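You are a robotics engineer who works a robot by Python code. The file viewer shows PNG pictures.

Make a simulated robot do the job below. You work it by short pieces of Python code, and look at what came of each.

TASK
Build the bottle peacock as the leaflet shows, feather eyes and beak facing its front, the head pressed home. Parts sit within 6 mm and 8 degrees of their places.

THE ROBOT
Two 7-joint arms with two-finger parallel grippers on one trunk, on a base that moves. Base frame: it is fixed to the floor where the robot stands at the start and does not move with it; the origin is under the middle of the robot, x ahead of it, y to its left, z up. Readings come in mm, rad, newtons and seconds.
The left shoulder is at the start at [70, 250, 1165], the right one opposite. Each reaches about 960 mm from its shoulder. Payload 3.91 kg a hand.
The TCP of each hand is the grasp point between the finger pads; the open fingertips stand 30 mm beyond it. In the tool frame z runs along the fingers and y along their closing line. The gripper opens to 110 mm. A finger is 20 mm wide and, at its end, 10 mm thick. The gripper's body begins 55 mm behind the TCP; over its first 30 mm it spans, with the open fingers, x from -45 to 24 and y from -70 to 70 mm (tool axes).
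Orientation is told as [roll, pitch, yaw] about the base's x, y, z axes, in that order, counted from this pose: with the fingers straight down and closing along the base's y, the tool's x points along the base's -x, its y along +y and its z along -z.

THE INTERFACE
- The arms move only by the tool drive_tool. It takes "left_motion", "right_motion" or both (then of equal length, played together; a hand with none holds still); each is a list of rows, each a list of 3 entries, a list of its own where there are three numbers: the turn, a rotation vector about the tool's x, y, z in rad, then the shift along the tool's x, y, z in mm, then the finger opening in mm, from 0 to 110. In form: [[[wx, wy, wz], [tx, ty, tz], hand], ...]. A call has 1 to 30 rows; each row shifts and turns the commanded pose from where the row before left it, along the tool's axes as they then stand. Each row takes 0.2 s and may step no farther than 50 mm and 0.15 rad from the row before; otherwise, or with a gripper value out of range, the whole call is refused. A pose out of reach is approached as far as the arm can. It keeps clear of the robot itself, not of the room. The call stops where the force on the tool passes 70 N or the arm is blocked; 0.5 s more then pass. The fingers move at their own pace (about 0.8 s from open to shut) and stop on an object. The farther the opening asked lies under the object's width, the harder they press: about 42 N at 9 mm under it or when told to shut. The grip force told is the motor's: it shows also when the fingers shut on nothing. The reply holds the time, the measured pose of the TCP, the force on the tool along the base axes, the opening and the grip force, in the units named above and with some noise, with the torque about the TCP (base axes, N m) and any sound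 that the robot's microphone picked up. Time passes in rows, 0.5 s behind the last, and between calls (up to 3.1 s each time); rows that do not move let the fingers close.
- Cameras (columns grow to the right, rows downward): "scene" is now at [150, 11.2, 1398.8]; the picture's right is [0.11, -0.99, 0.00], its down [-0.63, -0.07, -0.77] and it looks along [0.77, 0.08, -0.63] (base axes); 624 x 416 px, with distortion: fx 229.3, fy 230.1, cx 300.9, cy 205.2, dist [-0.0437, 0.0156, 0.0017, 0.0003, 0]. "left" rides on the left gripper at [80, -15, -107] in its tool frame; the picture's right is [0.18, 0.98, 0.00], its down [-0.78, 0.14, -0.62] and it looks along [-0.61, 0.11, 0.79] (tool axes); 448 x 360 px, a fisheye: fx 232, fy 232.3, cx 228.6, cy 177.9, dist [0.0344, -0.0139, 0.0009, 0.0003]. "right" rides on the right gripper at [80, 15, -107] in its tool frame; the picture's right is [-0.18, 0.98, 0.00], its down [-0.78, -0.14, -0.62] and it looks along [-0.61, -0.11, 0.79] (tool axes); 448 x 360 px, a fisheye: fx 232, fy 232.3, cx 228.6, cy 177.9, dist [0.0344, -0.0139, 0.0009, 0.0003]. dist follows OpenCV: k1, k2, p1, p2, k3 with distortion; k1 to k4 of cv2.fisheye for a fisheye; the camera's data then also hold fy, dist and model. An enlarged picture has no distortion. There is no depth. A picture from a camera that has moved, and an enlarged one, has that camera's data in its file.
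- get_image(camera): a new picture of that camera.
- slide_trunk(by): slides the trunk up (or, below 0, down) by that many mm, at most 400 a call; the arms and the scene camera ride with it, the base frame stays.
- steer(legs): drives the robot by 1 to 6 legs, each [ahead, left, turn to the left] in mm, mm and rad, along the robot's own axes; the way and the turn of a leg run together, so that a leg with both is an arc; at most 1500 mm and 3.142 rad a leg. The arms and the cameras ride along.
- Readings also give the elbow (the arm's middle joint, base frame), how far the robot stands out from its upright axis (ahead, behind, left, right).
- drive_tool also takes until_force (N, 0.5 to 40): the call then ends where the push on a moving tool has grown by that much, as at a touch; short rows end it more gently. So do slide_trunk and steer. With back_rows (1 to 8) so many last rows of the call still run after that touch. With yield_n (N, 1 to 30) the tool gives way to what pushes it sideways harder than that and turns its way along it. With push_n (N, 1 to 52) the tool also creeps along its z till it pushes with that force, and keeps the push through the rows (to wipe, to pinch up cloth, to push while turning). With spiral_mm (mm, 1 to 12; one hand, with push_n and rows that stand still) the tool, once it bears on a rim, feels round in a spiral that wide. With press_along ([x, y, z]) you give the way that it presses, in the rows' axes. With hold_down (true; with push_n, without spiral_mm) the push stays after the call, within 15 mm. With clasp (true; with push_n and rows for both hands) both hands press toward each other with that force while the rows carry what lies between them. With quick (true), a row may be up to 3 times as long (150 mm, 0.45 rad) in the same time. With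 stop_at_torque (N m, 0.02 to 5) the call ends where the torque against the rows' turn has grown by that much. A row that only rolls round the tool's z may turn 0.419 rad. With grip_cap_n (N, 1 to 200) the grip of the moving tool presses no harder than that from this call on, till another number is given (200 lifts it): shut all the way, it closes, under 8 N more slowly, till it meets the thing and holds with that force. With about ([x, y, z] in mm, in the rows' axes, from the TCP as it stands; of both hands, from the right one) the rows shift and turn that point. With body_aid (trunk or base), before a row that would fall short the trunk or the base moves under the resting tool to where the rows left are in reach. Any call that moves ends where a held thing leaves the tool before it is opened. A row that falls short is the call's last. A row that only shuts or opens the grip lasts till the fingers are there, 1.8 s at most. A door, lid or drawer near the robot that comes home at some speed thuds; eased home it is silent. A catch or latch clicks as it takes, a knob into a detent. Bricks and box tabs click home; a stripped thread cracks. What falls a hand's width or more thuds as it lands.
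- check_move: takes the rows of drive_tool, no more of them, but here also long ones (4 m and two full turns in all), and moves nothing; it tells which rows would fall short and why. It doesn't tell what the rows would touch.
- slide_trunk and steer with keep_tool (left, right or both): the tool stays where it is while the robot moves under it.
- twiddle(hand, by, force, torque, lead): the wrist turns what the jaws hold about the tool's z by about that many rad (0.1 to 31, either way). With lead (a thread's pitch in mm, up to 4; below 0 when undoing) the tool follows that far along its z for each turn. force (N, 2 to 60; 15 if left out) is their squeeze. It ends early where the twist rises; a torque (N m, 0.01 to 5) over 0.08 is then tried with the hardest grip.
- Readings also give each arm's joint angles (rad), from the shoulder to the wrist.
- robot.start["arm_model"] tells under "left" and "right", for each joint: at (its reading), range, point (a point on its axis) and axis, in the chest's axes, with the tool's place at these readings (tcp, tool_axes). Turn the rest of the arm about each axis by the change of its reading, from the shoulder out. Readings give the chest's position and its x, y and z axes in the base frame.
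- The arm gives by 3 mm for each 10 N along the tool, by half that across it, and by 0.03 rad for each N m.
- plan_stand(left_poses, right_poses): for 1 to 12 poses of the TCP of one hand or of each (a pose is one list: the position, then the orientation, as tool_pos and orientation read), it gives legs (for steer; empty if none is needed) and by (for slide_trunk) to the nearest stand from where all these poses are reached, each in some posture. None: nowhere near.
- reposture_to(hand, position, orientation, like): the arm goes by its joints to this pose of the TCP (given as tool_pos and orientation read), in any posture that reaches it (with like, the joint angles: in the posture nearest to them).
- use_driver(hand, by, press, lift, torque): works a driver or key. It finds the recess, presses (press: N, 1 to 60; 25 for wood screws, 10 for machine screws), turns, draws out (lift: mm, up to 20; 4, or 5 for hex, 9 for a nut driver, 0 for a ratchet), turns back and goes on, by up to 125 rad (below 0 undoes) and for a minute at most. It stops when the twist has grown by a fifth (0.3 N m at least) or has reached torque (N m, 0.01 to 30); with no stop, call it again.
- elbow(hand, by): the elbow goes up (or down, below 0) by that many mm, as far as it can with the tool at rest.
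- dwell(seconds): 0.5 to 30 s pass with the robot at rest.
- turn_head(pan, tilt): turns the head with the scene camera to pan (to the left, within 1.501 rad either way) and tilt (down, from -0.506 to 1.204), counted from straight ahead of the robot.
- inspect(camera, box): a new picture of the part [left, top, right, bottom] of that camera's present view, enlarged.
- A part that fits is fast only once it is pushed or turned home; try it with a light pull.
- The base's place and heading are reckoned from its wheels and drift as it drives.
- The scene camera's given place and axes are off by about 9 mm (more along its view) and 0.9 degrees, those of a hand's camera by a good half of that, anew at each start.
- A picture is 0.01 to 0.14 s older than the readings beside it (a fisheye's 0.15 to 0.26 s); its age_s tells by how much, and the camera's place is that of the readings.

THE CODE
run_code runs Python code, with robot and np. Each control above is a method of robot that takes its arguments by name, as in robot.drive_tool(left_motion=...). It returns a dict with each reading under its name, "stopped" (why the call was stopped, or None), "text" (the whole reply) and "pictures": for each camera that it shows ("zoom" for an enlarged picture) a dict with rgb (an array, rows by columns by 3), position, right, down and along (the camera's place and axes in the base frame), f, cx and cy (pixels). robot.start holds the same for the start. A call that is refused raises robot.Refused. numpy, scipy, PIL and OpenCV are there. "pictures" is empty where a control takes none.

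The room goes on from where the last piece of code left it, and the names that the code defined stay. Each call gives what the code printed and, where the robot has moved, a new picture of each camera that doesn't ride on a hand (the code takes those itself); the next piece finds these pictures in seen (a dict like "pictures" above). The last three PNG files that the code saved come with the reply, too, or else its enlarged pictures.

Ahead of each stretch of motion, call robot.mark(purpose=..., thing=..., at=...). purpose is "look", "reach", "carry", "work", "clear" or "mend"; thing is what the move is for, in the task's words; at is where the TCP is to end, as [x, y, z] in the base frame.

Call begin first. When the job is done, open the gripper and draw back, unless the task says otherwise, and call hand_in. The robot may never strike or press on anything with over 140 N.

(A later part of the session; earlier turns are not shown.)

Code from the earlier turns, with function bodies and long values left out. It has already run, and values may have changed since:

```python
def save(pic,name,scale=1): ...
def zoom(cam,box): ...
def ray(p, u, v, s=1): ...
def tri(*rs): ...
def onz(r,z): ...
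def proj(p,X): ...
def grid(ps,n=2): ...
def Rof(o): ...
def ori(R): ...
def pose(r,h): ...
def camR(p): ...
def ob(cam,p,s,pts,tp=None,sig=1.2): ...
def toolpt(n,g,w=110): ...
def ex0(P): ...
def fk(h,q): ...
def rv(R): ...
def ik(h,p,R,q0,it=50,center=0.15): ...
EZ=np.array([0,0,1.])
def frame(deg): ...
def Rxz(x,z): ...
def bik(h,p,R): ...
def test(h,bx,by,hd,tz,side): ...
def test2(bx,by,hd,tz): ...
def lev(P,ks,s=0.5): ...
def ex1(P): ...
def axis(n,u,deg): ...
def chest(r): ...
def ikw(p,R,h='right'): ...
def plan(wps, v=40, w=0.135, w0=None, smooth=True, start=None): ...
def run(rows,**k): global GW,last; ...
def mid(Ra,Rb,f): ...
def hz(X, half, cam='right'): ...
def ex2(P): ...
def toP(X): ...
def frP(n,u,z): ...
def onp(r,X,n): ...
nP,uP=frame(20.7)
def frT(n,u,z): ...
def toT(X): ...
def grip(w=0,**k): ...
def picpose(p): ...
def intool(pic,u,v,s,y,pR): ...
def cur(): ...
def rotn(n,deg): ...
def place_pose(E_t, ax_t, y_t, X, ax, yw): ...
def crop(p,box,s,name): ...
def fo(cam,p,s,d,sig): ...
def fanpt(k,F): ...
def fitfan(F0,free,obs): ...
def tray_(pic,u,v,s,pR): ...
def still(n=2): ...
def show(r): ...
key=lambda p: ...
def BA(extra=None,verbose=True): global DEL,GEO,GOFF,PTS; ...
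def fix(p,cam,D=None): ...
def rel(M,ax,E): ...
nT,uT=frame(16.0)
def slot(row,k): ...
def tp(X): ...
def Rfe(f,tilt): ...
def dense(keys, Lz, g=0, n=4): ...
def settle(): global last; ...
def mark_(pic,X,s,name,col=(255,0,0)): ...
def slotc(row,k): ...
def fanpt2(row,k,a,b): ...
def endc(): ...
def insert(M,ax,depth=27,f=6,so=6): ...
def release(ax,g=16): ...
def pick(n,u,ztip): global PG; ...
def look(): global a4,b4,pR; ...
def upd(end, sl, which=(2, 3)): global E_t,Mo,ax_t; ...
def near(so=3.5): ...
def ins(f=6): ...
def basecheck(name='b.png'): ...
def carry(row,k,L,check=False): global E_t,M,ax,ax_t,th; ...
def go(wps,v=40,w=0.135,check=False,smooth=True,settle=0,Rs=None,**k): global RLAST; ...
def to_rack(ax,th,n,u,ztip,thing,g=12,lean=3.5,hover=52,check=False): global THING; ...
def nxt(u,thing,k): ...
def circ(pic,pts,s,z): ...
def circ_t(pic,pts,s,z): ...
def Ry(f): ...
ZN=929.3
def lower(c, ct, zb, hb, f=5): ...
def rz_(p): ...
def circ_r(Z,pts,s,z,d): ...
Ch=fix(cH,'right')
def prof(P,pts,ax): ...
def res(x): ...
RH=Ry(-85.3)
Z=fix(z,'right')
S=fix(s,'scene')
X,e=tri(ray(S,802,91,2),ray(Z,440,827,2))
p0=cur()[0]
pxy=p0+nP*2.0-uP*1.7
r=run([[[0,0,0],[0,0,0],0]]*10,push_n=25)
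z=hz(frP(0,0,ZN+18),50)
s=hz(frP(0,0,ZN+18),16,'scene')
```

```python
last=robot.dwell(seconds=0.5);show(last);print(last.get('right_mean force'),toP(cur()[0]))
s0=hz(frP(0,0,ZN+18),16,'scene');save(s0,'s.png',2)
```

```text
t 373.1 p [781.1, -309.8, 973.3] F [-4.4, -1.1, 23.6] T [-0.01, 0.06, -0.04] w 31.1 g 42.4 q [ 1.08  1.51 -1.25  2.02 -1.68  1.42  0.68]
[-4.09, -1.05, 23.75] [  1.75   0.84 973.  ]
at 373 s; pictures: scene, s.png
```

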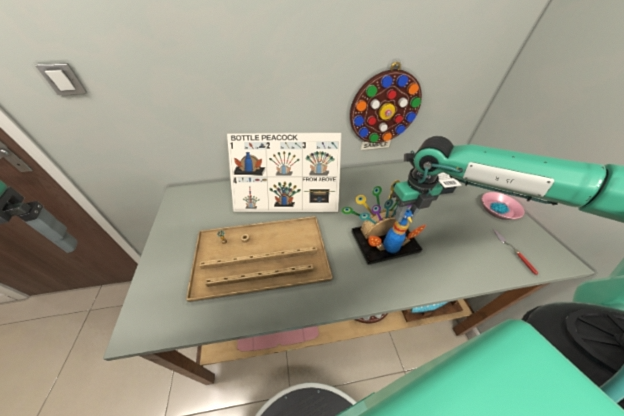

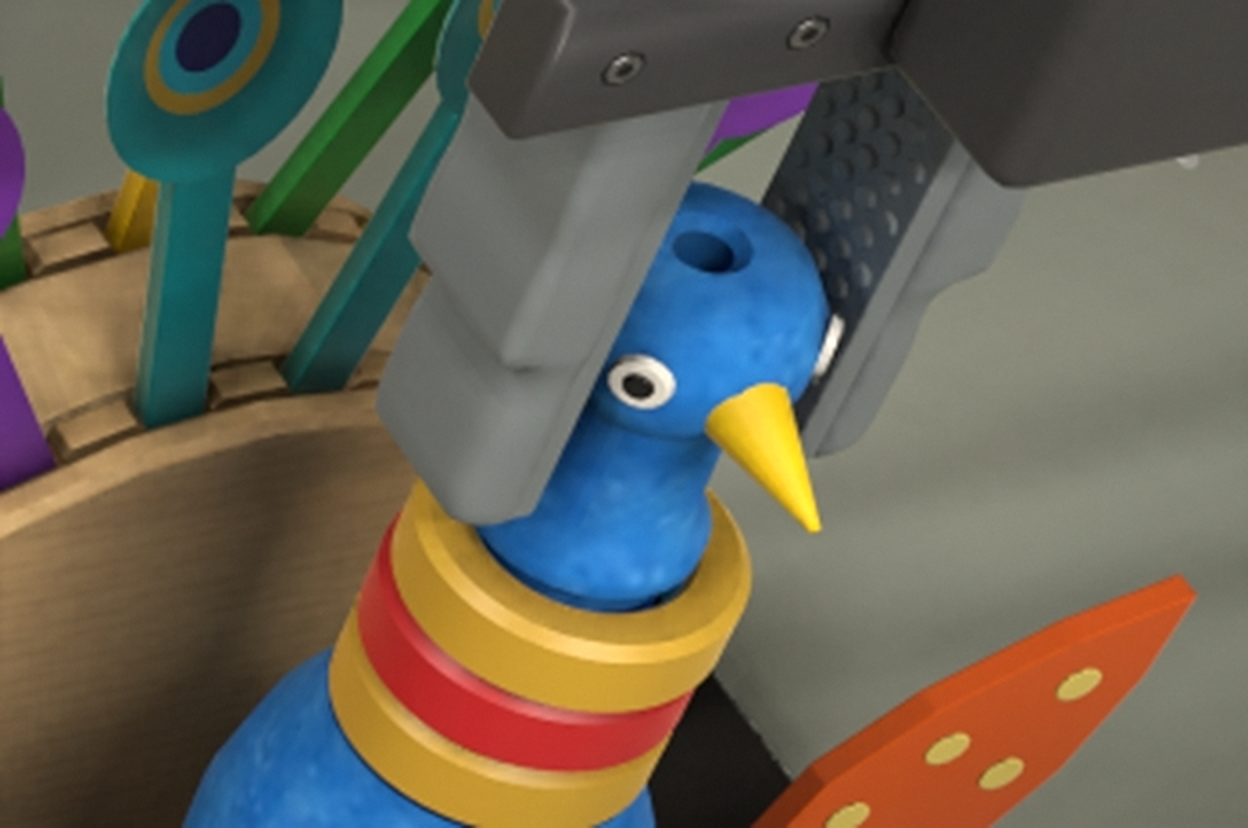

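```python
r=run([[[0,0,0],[0,0,-2.4],0]]*3+[[[0,0,0],[0,0,0],0]]*3)
print(r.get('right_mean force'),toP(cur()[0]))
```

```text
t 374.3 p [781.4, -309.8, 973.4] F [-1.0, 1.8, 9.1] T [0.06, 0.01, -0.01] w 31.1 g 42.1 q [ 1.08  1.52 -1.25  2.03 -1.67  1.42  0.69]
[-1.58, 0.73, 8.54] [  2.13   0.07 973.17]
at 374 s; pictures: scene
```

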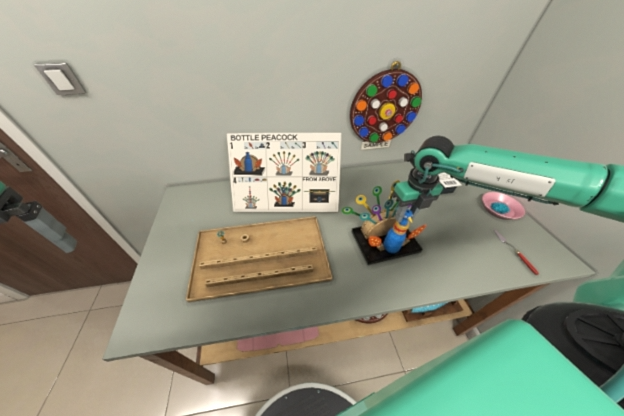

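```python
r=run([[[0,0,0],[0,0,-1.75],0]]*3+[[[0,0,0],[0,0,0],0]]*3)
print(r.get('right_mean force'),toP(cur()[0]))
s=hz(frP(0,0,ZN+18),16,'scene');save(s,'s.png',2)
basecheck()
```

```text
t 375.6 p [781.5, -310.0, 973.4] F [-0.6, 3.7, -4.8] T [0.19, -0.04, -0.02] w 31.1 g 42.3 q [ 1.08  1.52 -1.25  2.03 -1.67  1.43  0.68]
[-0.56, 2.86, -4.69] [  2.08  -0.71 972.82]
dFL [0.14 0.37 0.  ] dML [-0.02  0.17  0.  ] dFR [-0.05 -0.1   0.  ]
at 376 s; pictures: scene, s.png, b.png
```

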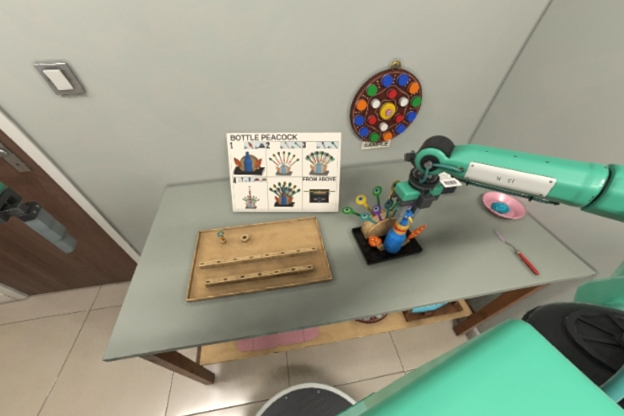

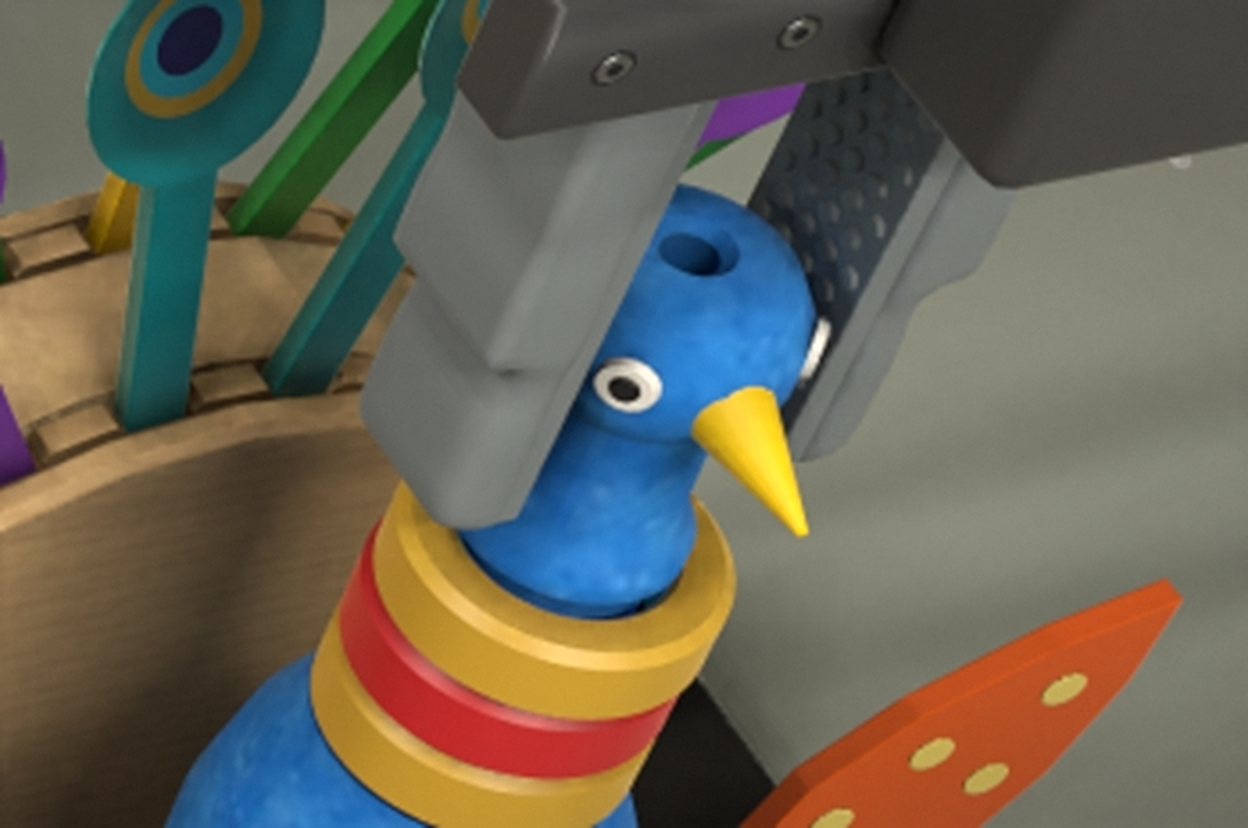

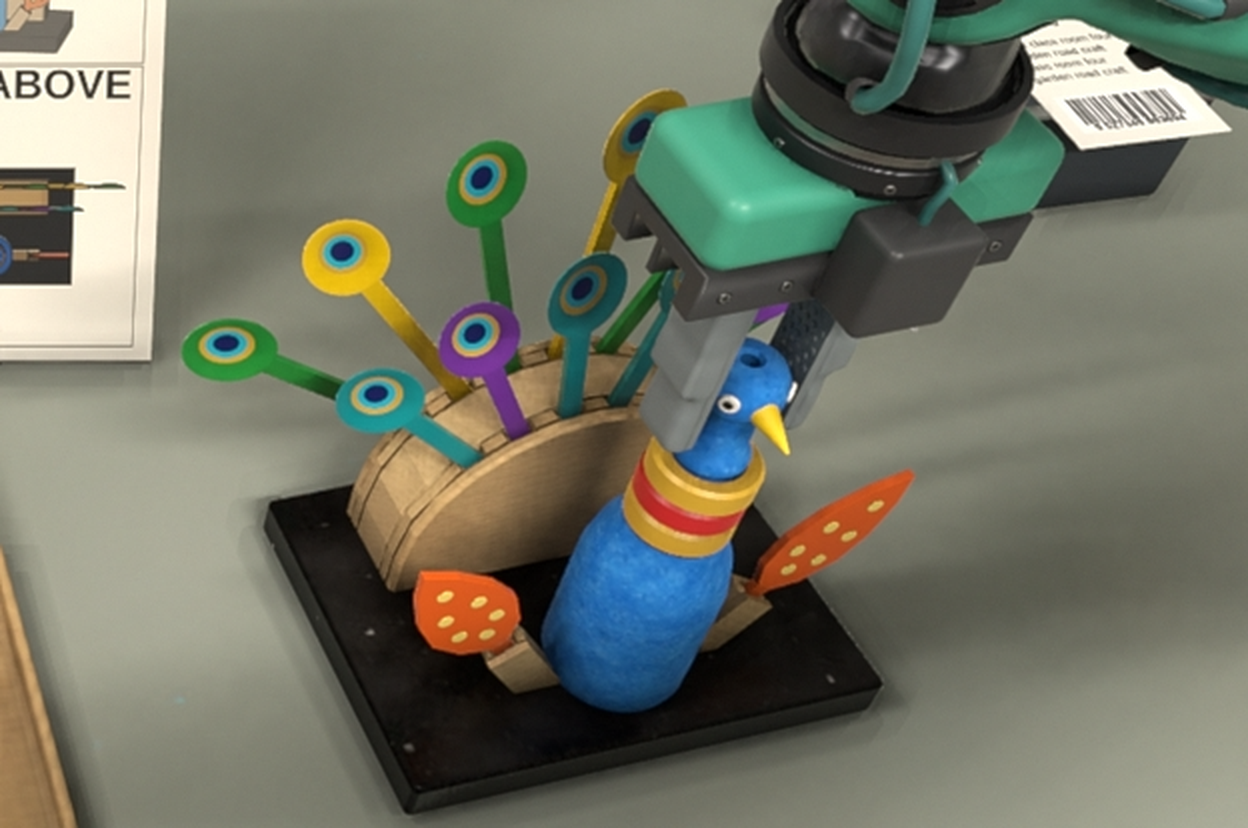

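```python
cS=hz(frT(784.8,57.2,812),12,'scene');save(cS,'s.png',2)
a=zoom('scene',[305,184,335,204]);save(a,'a.png',2)
a=zoom('scene',[228,175,252,191]);save(a,'b.png',2)
```

```text
at 376 s; pictures: s.png, a.png, b.png
```

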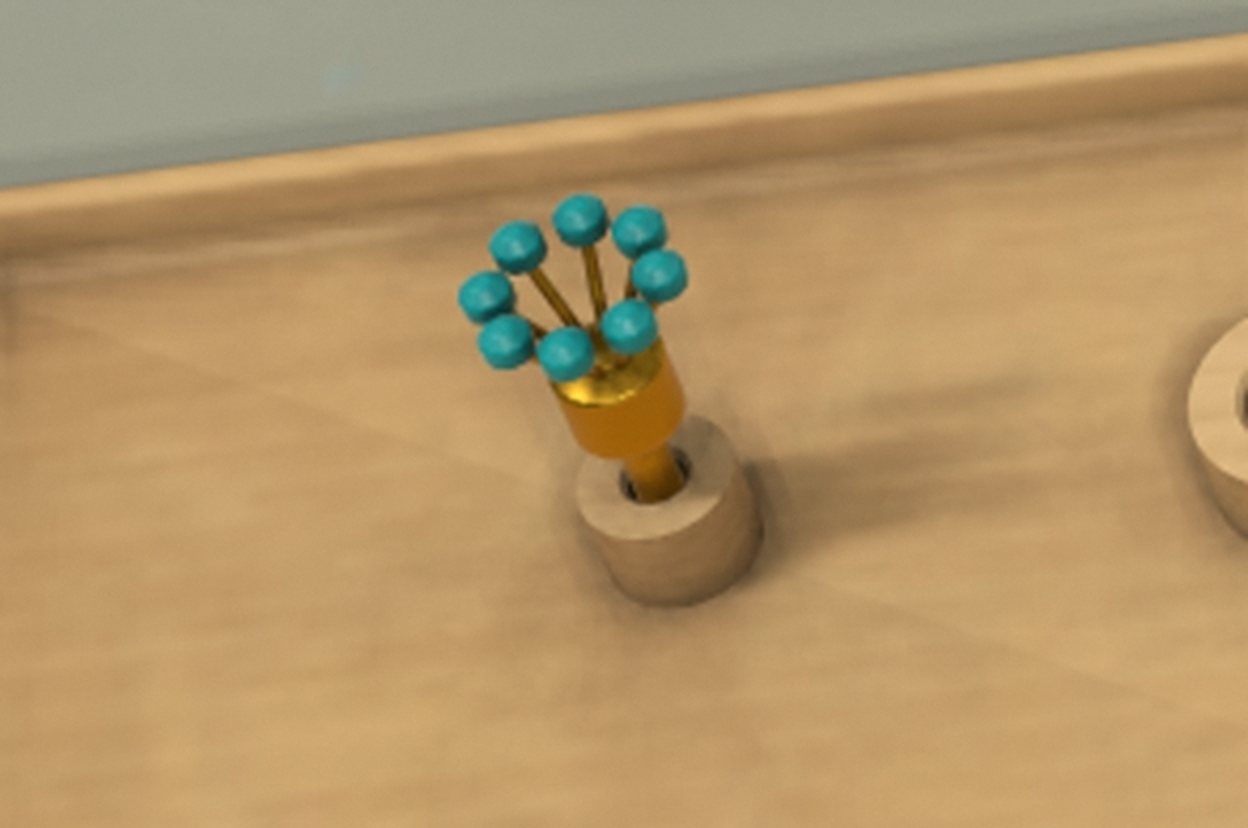

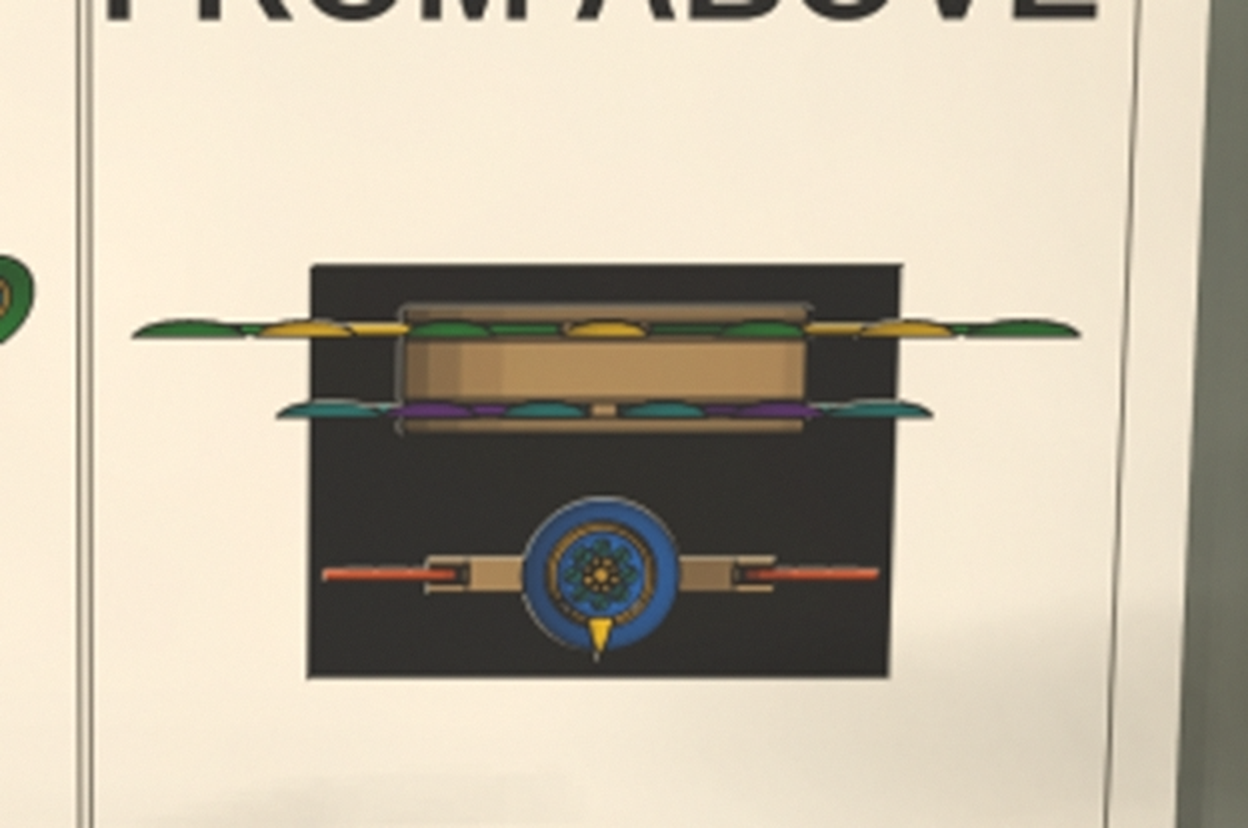

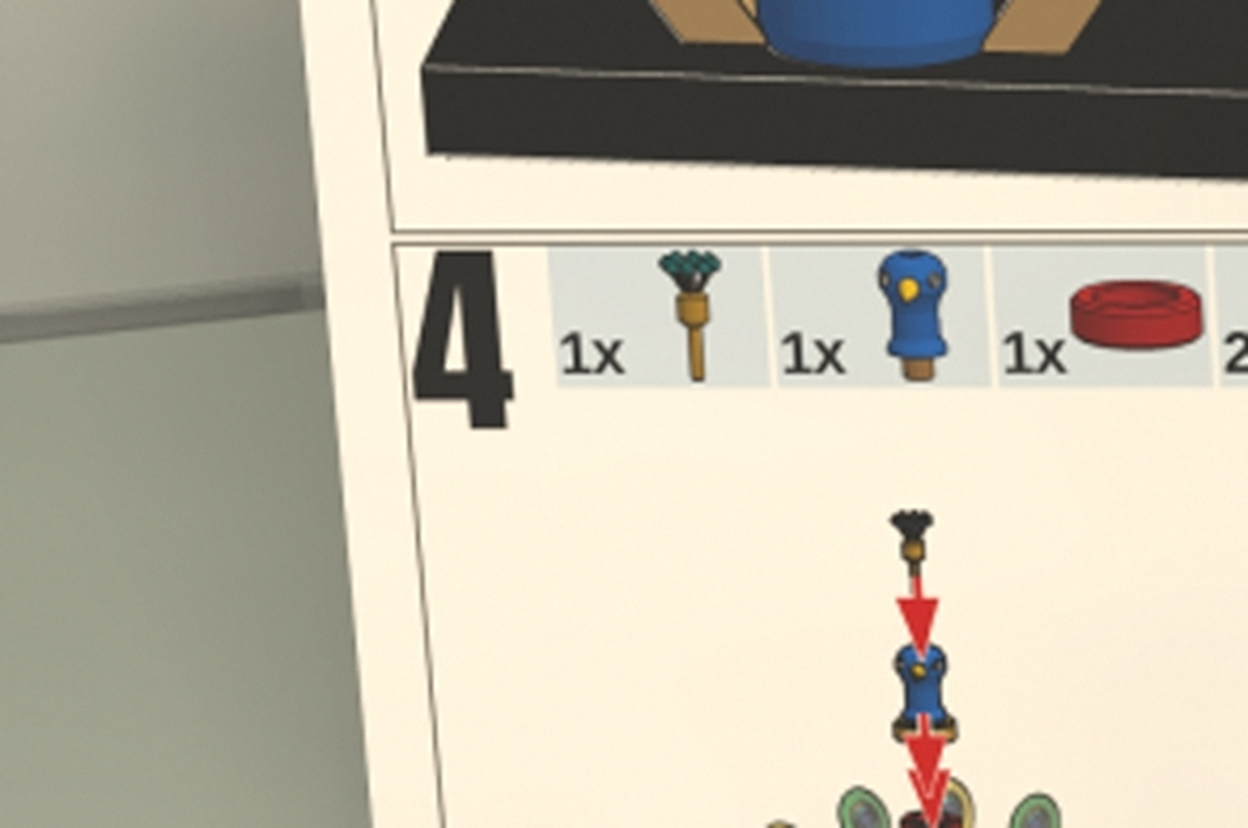

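```python
CS=fix(cS,'scene')
# beads: hand picture (camera looks toward +n; picture top = near robot, right = left)
bh=[(446,479),(523,496),(548,564),(508,638),(430,679),(356,663),(328,600),(363,523)]
bs=[(566,354),(506,342),(486,297),(518,247),(580,220),(640,232),(660,275),(629,326)]
P=[]
for a,b in zip(bh,bs):
    X,e=tri(ray(Ch,*a,2),ray(CS,*b,2));P.append(X);print(toT(X),e)
P=np.array(P);c=P.mean(0);print('centre',toT(c),'r',np.linalg.norm(P-c,axis=1).round(1))
print('az',[round(float(np.degrees(np.arctan2((p-c)@uT,(p-c)@nT))),1) for p in P])
for zz in (833,834.5,836):
    cc=circ(Ch,bh,2,zz);print(toT(cc[0]),cc[1:])
cf=circ(Ch,[(206,405),(225,355),(262,322),(305,310),(345,320)],2,784.7);print('holder foot',toT(cf[0]),cf[1:])
for zz in (796,797.5,799):
    cc=circ(Ch,[(236,460),(255,400),(300,363),(345,351),(395,370),(414,410)],2,zz);print('holder top',toT(cc[0]),cc[1:])
for zz in (805,807,809):
    cc=circ(Ch,[(293,495),(305,455),(335,428),(372,418),(410,432)],2,zz);print('collar bot',toT(cc[0]),cc[1:])
for zz in (816,818,820):
    cc=circ(Ch,[(320,545),(345,485),(385,460),(410,456),(458,520),(385,585)],2,zz);print('collar top',toT(cc[0]),cc[1:])
o,d=ray(Ch,446,479,2);o2,d2=ray(Ch,484,479,2);print('bead r',np.linalg.norm(np.cross(P[0]-o2,d2)))
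```

```text
[774.97  55.34 835.1 ] [0.2, 0.2]
[777.8   62.09 834.96] [0.3, 0.3]
[784.5   64.86 835.03] [0.3, 0.3]
[790.73  61.83 835.56] [0.3, 0.3]
[793.45  55.2  835.7 ] [0.3, 0.3]
[790.44  48.35 835.96] [0.2, 0.2]
[783.8   45.6  836.04] [0.2, 0.2]
[777.41  48.49 835.6 ] [0.3, 0.3]
centre [784.14  55.22 835.49] r [9.2 9.4 9.7 9.3 9.3 9.3 9.6 9.5]
az [179.2, 132.7, 87.9, 45.1, -0.1, -47.5, -92.0, -135.0]
[785.32  55.8  833.  ] (np.float64(19.01), np.float64(0.05))
[784.57  55.28 834.5 ] (np.float64(18.85), np.float64(0.05))
[783.83  54.75 836.  ] (np.float64(18.68), np.float64(0.05))
holder foot [784.74  55.49 784.7 ] (np.float64(17.73), np.float64(0.02))
holder top [785.8   56.15 796.  ] (np.float64(18.07), np.float64(0.07))
holder top [785.18  55.71 797.5 ] (np.float64(17.94), np.float64(0.07))
holder top [784.56  55.28 799.  ] (np.float64(17.81), np.float64(0.07))
collar bot [786.86  56.93 805.  ] (np.float64(12.69), np.float64(0.05))
collar bot [785.98  56.32 807.  ] (np.float64(12.56), np.float64(0.05))
collar bot [785.11  55.7  809.  ] (np.float64(12.43), np.float64(0.05))
collar top [786.84  56.82 816.  ] (np.float64(12.9), np.float64(0.13))
collar top [785.91  56.17 818.  ] (np.float64(12.76), np.float64(0.13))
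collar top [784.99  55.53 820.  ] (np.float64(12.63), np.float64(0.13))
bead r 2.7903353625464034
at 376 s; pictures: none, as the robot has not moved
```

```python
RC=Ry(-112.5);RCP=Ry(-107.8)
CR=frT(784.6,55.3,834.6);hov=CR.copy();hov[2]=892
for p,R in((hov,RC),(hov-EZ*48,RC),(frP(0,0,1010),RCP)):
    q,e,m,el=ikw(p,R);print(q,e,m,toP(el))
p0=cur()[0]
robot.mark(purpose='clear',thing='head',at=[float(p0[0]),float(p0[1]),1025.0])
grip(46)
p0=cur()[0]
sH=hz(frP(0,0,ZN+25),16,'scene');zH=hz(frP(0,0,ZN+30),50)
robot.mark(purpose='reach',thing='crest',at=[float(hov[0]),float(hov[1]),844.0])
go([(p0+EZ*48,RH,46,20),(frP(0,30,1032),RH,46,30),(frP(5,190,1018),Ry(-95),44),(frT(765,15,945),RC,42),(hov,RC,42,25)],Rs=RH)
settle()
print(toP(last['right_elbow']))
cV=hz(CR-EZ*12,36);save(cV,'z.png',2)
pr=robot.get_image(camera='right')['pictures']['right'];save(pr,'r.png',2);save(sH,'s.png',2)
```

```text
[ 1.33  0.02 -1.55  0.92 -1.77  1.44  1.55] 0.0 0.43 [ -23.63  243.51 1135.29]
[ 1.26 -0.01 -1.54  0.84 -1.83  1.38  1.51] 0.0 0.39 [ -34.04  254.35 1107.64]
[ 1.07  1.52 -1.13  2.04 -1.62  1.52  1.08] 0.0 0.48 [-297.76 -219.56 1218.26]
t 376.8 p [780.8, -310.5, 972.7] F [-0.6, 0.8, 0.0] T [0.0, 0.01, -0.02] w 45.9 g 0.1 q [ 1.08  1.52 -1.25  2.03 -1.66  1.43  0.68]
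t 382.1 p [737.4, 269.2, 892.6] F [-0.4, 0.4, 0.2] T [-0.01, -0.01, 0.0] w 42.5 g 0.0 q [ 1.25  0.03 -1.38  0.96 -1.95  1.53  1.55]
  rows 21 err [-0.8   2.62  0.97] [-0.23 -0.54 -0.09]
settled after 1
[ -31.29  238.46 1105.3 ]
at 383 s; pictures: scene, z.png, r.png, s.png
```

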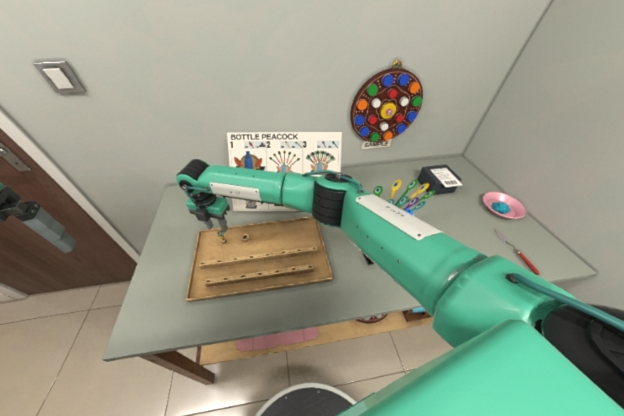

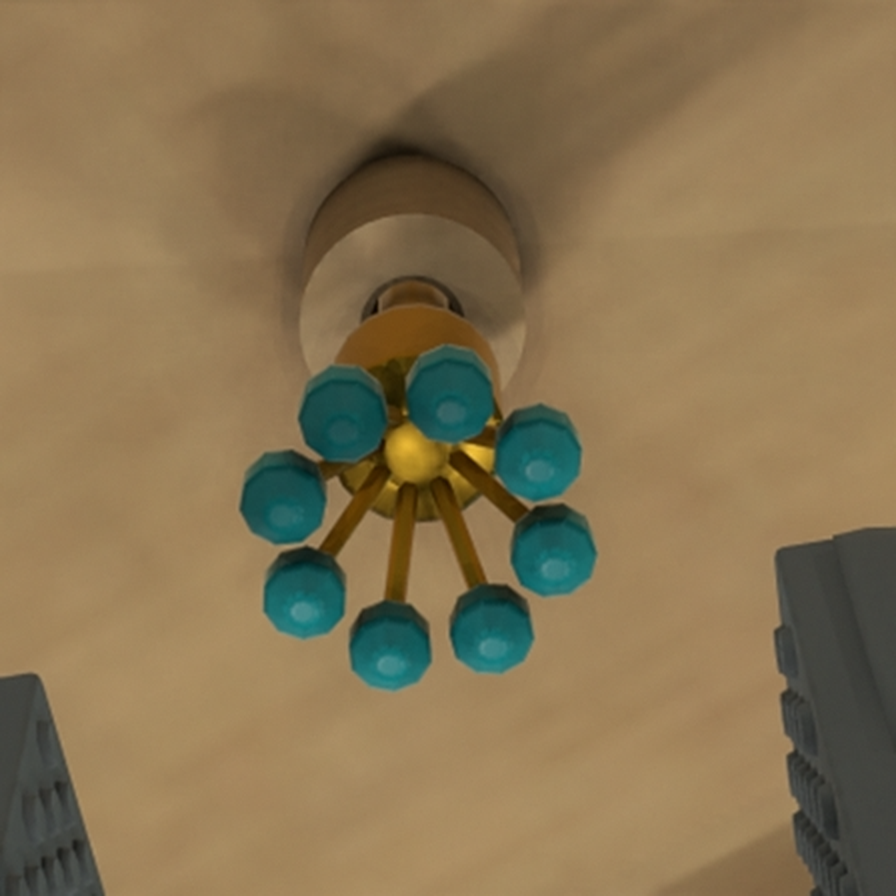

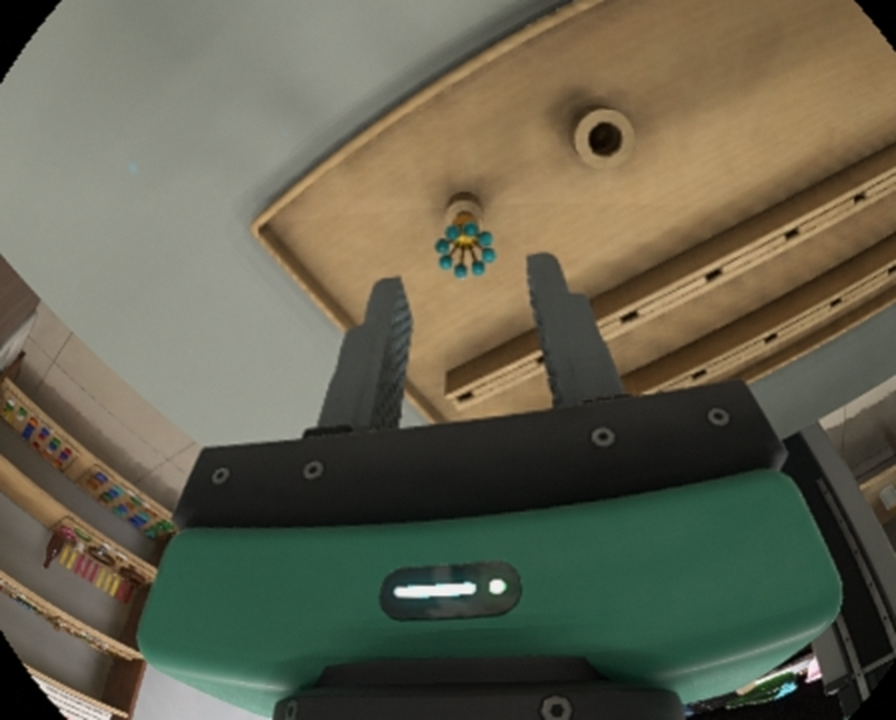

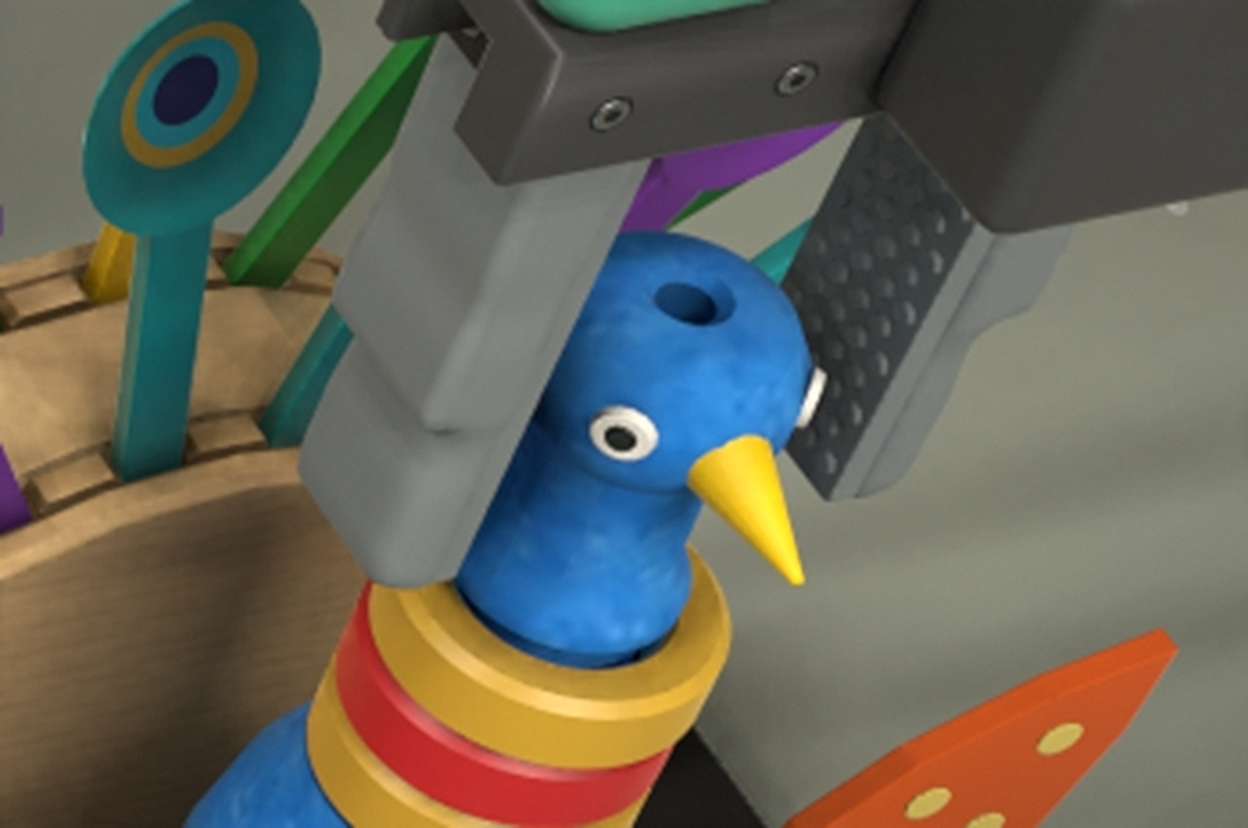

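```python
CV=fix(cV,'right')
bv=[(450,393),(539,452),(553,549),(492,629),(390,645),(305,592),(283,497),(343,413)]
for zz in (833,834.6,836):
    cc=circ(CV,bv,2,zz);cf=circ(CV,[(305,250),(335,190),(410,154),(480,180),(518,245)],2,784.7+zz-834.6);ct_=circ(CV,[(301,320),(325,255),(412,214),(490,245),(526,320)],2,798.7+zz-834.6);cb=circ(CV,[(337,362),(365,320),(415,304),(465,320),(495,365)],2,810+zz-834.6)
    print(zz,toT(cc[0]),cc[1],'foot',toT(cf[0]),cf[1],'top',toT(ct_[0]),ct_[1],'collar',toT(cb[0]),cb[1])
print(toT(cur()[0]))
Pv=np.array([onz(ray(CV,*uv,2),834.6) for uv in bv]);c=Pv.mean(0);p,R=cur()
print([round(float(np.degrees(np.arctan2((x-c)@R[:,1],(x-c)@R[:,0]))),1) for x in Pv])
```

```text
833 [786.21  57.03 833.  ] 19.25 foot [786.41  56.82 783.1 ] 18.04 top [786.41  56.93 797.1 ] 18.03 collar [786.29  56.96 808.4 ] 12.51
834.6 [786.85  56.65 834.6 ] 19.07 foot [786.91  56.52 784.7 ] 17.91 top [786.94  56.62 798.7 ] 17.9 collar [786.85  56.63 810.  ] 12.41
836 [787.41  56.31 836.  ] 18.92 foot [787.34  56.27 786.1 ] 17.8 top [787.4   56.34 800.1 ] 17.77 collar [787.33  56.34 811.4 ] 12.32
[784.63  58.02 892.88]
[22.3, 67.7, 112.2, 157.5, -157.4, -112.5, -67.8, -22.7]
at 383 s; pictures: none, as the robot has not moved
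```

```python
g=frT(786.85,56.62,844.0)
go([(g+EZ*26,RC,40,14),(g,RC,37,9)],smooth=False)
print(cur()[0]-g,toP(last['right_elbow']))
z=hz(tp([0,0,20]),45);save(z,'z.png',2)
s=hz(tp([0,0,28]),12,'scene');save(s,'s.png',2)
```

```text
t 384.2 p [740.7, 269.8, 843.6] F [-0.4, 0.4, 0.4] T [-0.02, 0.03, 0.0] w 36.6 g 0.0 q [ 1.2   0.   -1.4   0.87 -1.96  1.46  1.5 ]
  rows 5 err [ 0.32  0.58 -0.53] [-0.08  0.3  -0.06]
[ 0.32  0.58 -0.53] [ -43.06  248.89 1086.2 ]
at 384 s; pictures: scene, z.png, s.png
```

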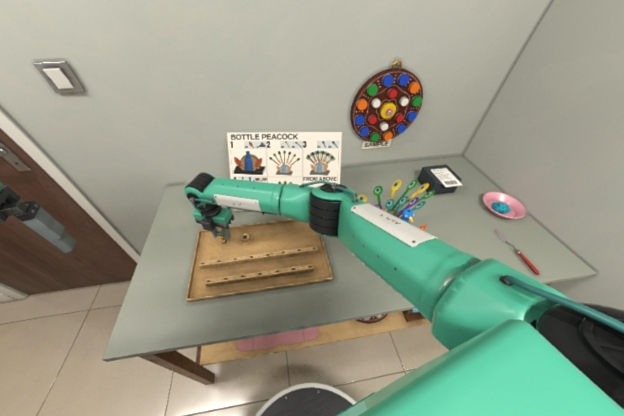

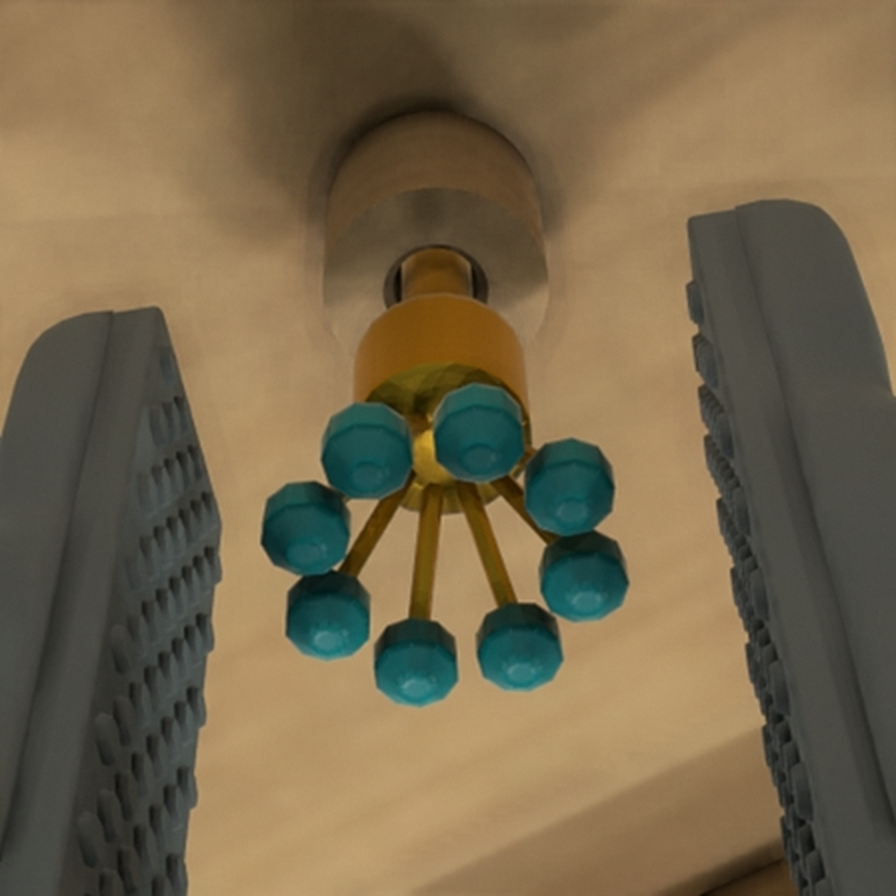

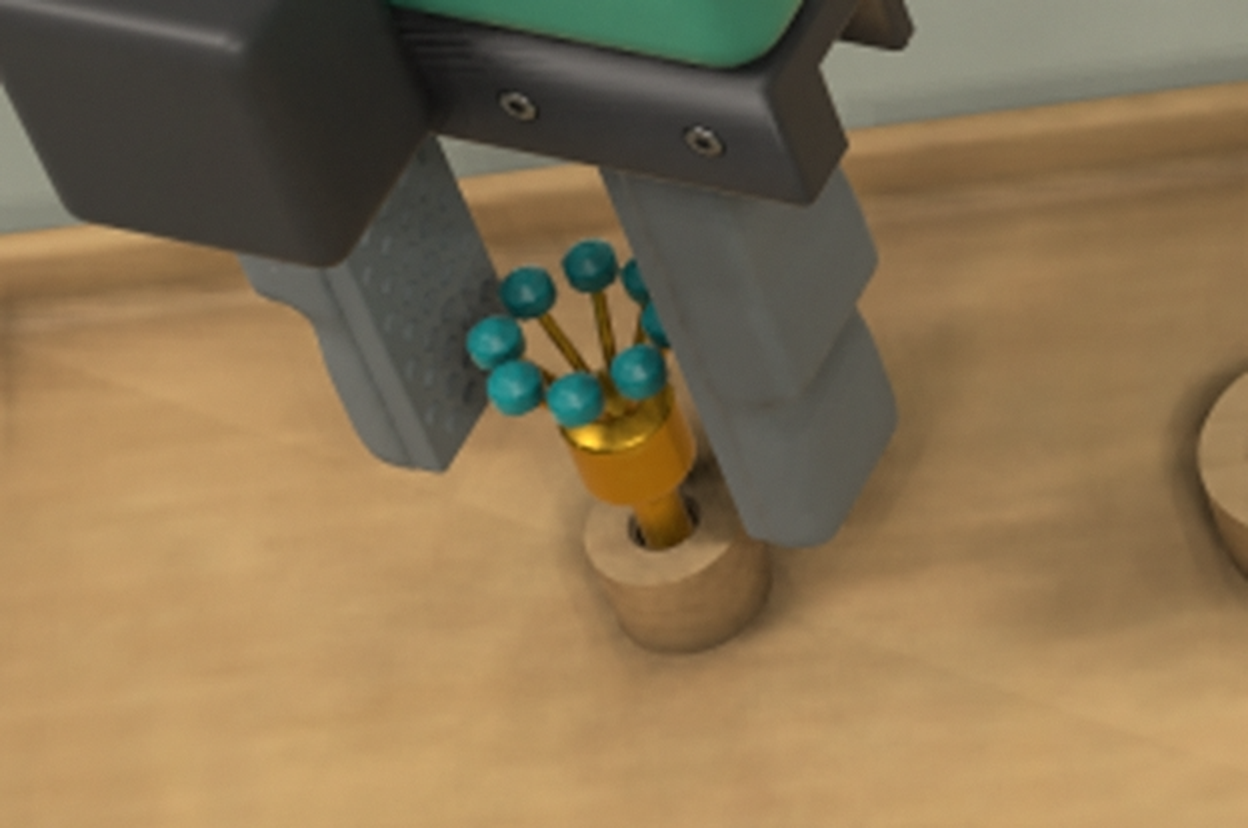

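```python
b2=[(478,432),(569,486),(584,576),(519,646),(416,662),(328,615),(306,527),(367,450)]
a=circ_t(z,b2,2,9.2);print(a,circ_t(z,[(356,362),(385,310),(440,294),(495,312),(524,360)],2,33.8))
assert abs(a[0][1])<1.2
grip(0,grip_cap_n=10)
z=hz(tp([0,0,20]),45);save(z,'z.png',2)
s=hz(tp([0,0,28]),12,'scene');save(s,'s.png',2)
```

```text
(array([-0.56, -0.2 ,  9.2 ]), np.float64(18.93), np.float64(0.06)) (array([-0.88, -0.33, 33.8 ]), np.float64(12.7), np.float64(0.09))
t 385.6 p [740.5, 269.6, 844.0] F [-0.7, -0.6, 0.1] T [0.02, 0.02, 0.01] w 23.4 g 8.7 q [ 1.2   0.   -1.4   0.87 -1.96  1.46  1.5 ]
at 386 s; pictures: scene, z.png, s.png
```

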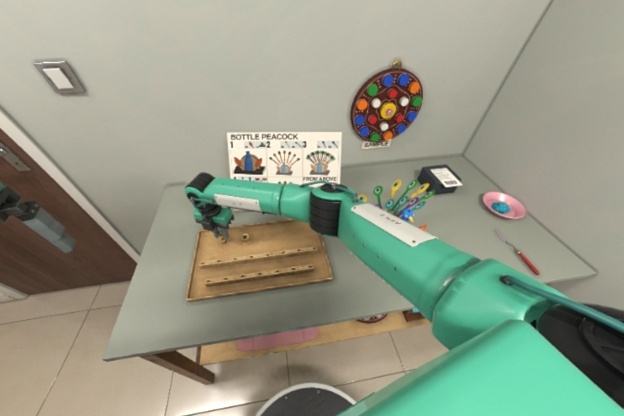

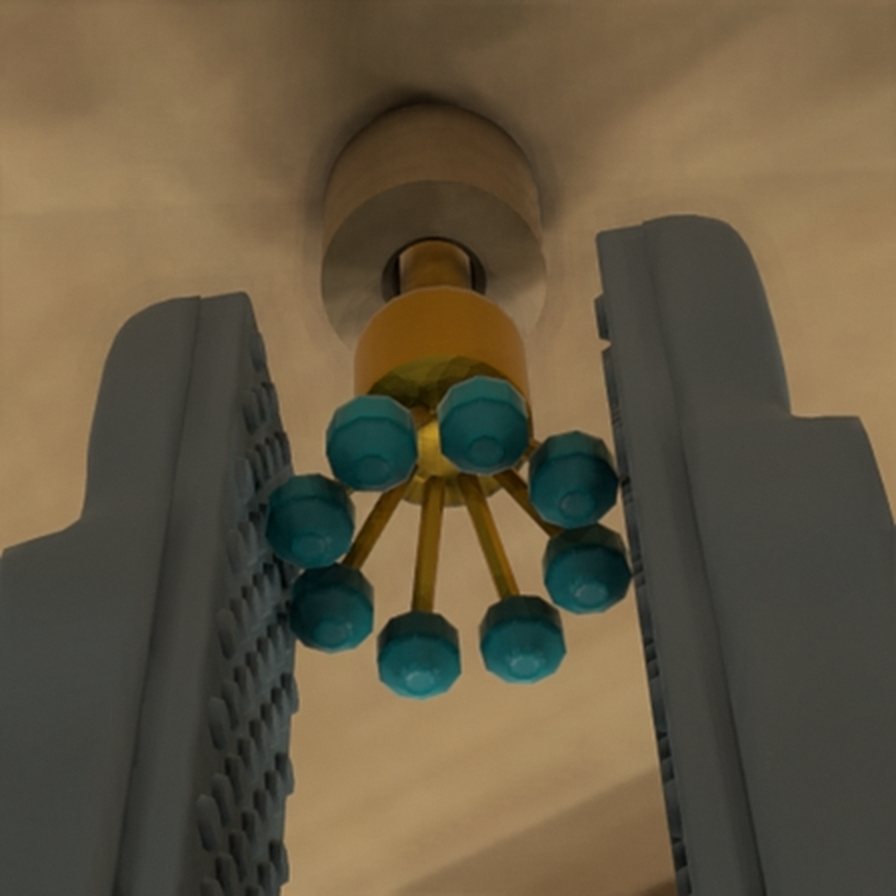

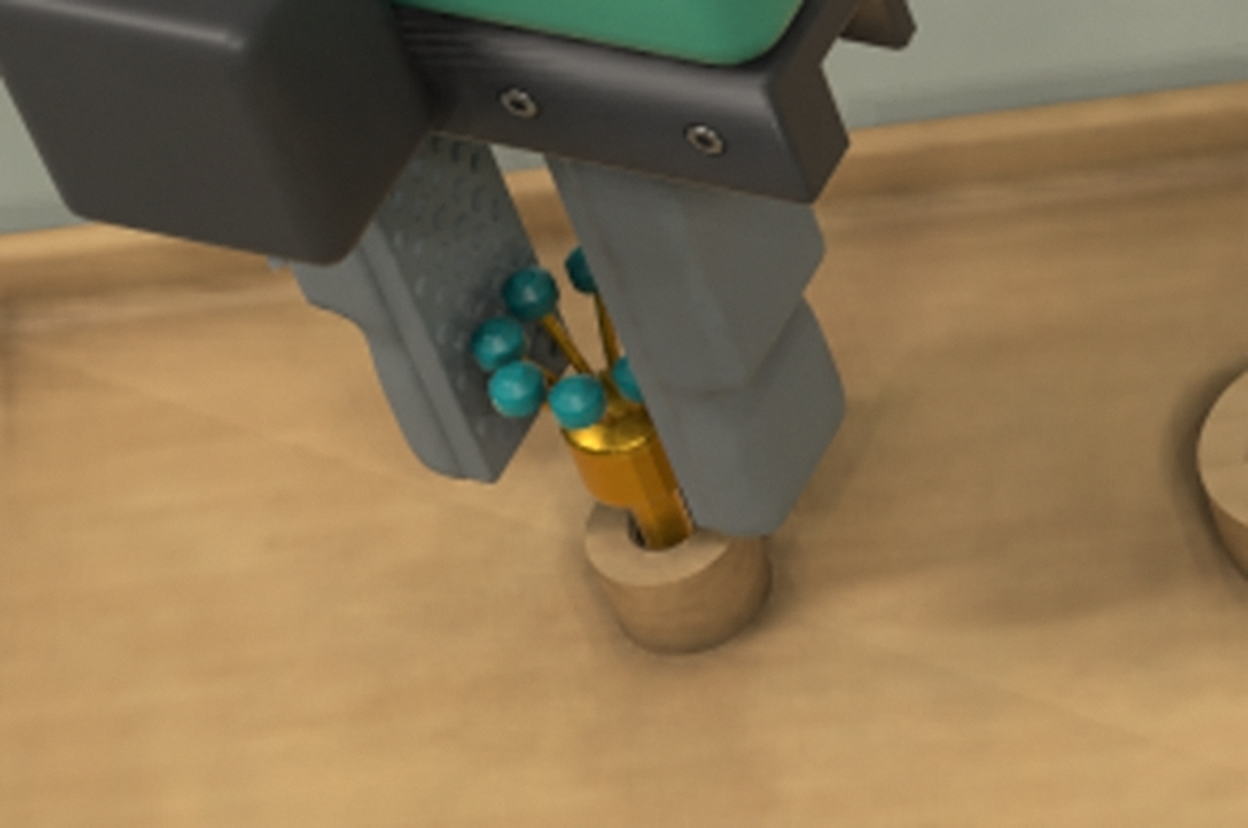

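```python
p0=cur()[0]
robot.mark(purpose='carry',thing='crest',at=[float(x) for x in frP(1.5,0,1009)])
go([(p0+EZ*18,RC,0,7),(p0+EZ*45,RC,0,16),(frT(765,10,950),RC,0,36),(frP(5,190,1045),RCP,0),(frP(1,35,1064),RCP,0),(frP(1.5,0,1060),RCP,0,20),(frP(1.5,0,1048),RCP,0,8)])
settle()
z=hz(tp([0,0,45]),48);save(z,'z.png',2)
s=hz(frP(0,0,990),14,'scene');save(s,'s.png',2)
```

```text
t 391.5 p [782.5, -312.4, 1046.3] F [0.2, -0.3, -0.4] T [0.02, 0.02, 0.02] w 23.4 g 8.0 q [ 1.13  1.53 -1.09  2.04 -1.57  1.61  1.07]
  rows 24 err [ 1.63 -0.69 -2.11] [ 0.03 -0.23  0.17]
settled after 1
at 392 s; pictures: scene, z.png, s.png
```

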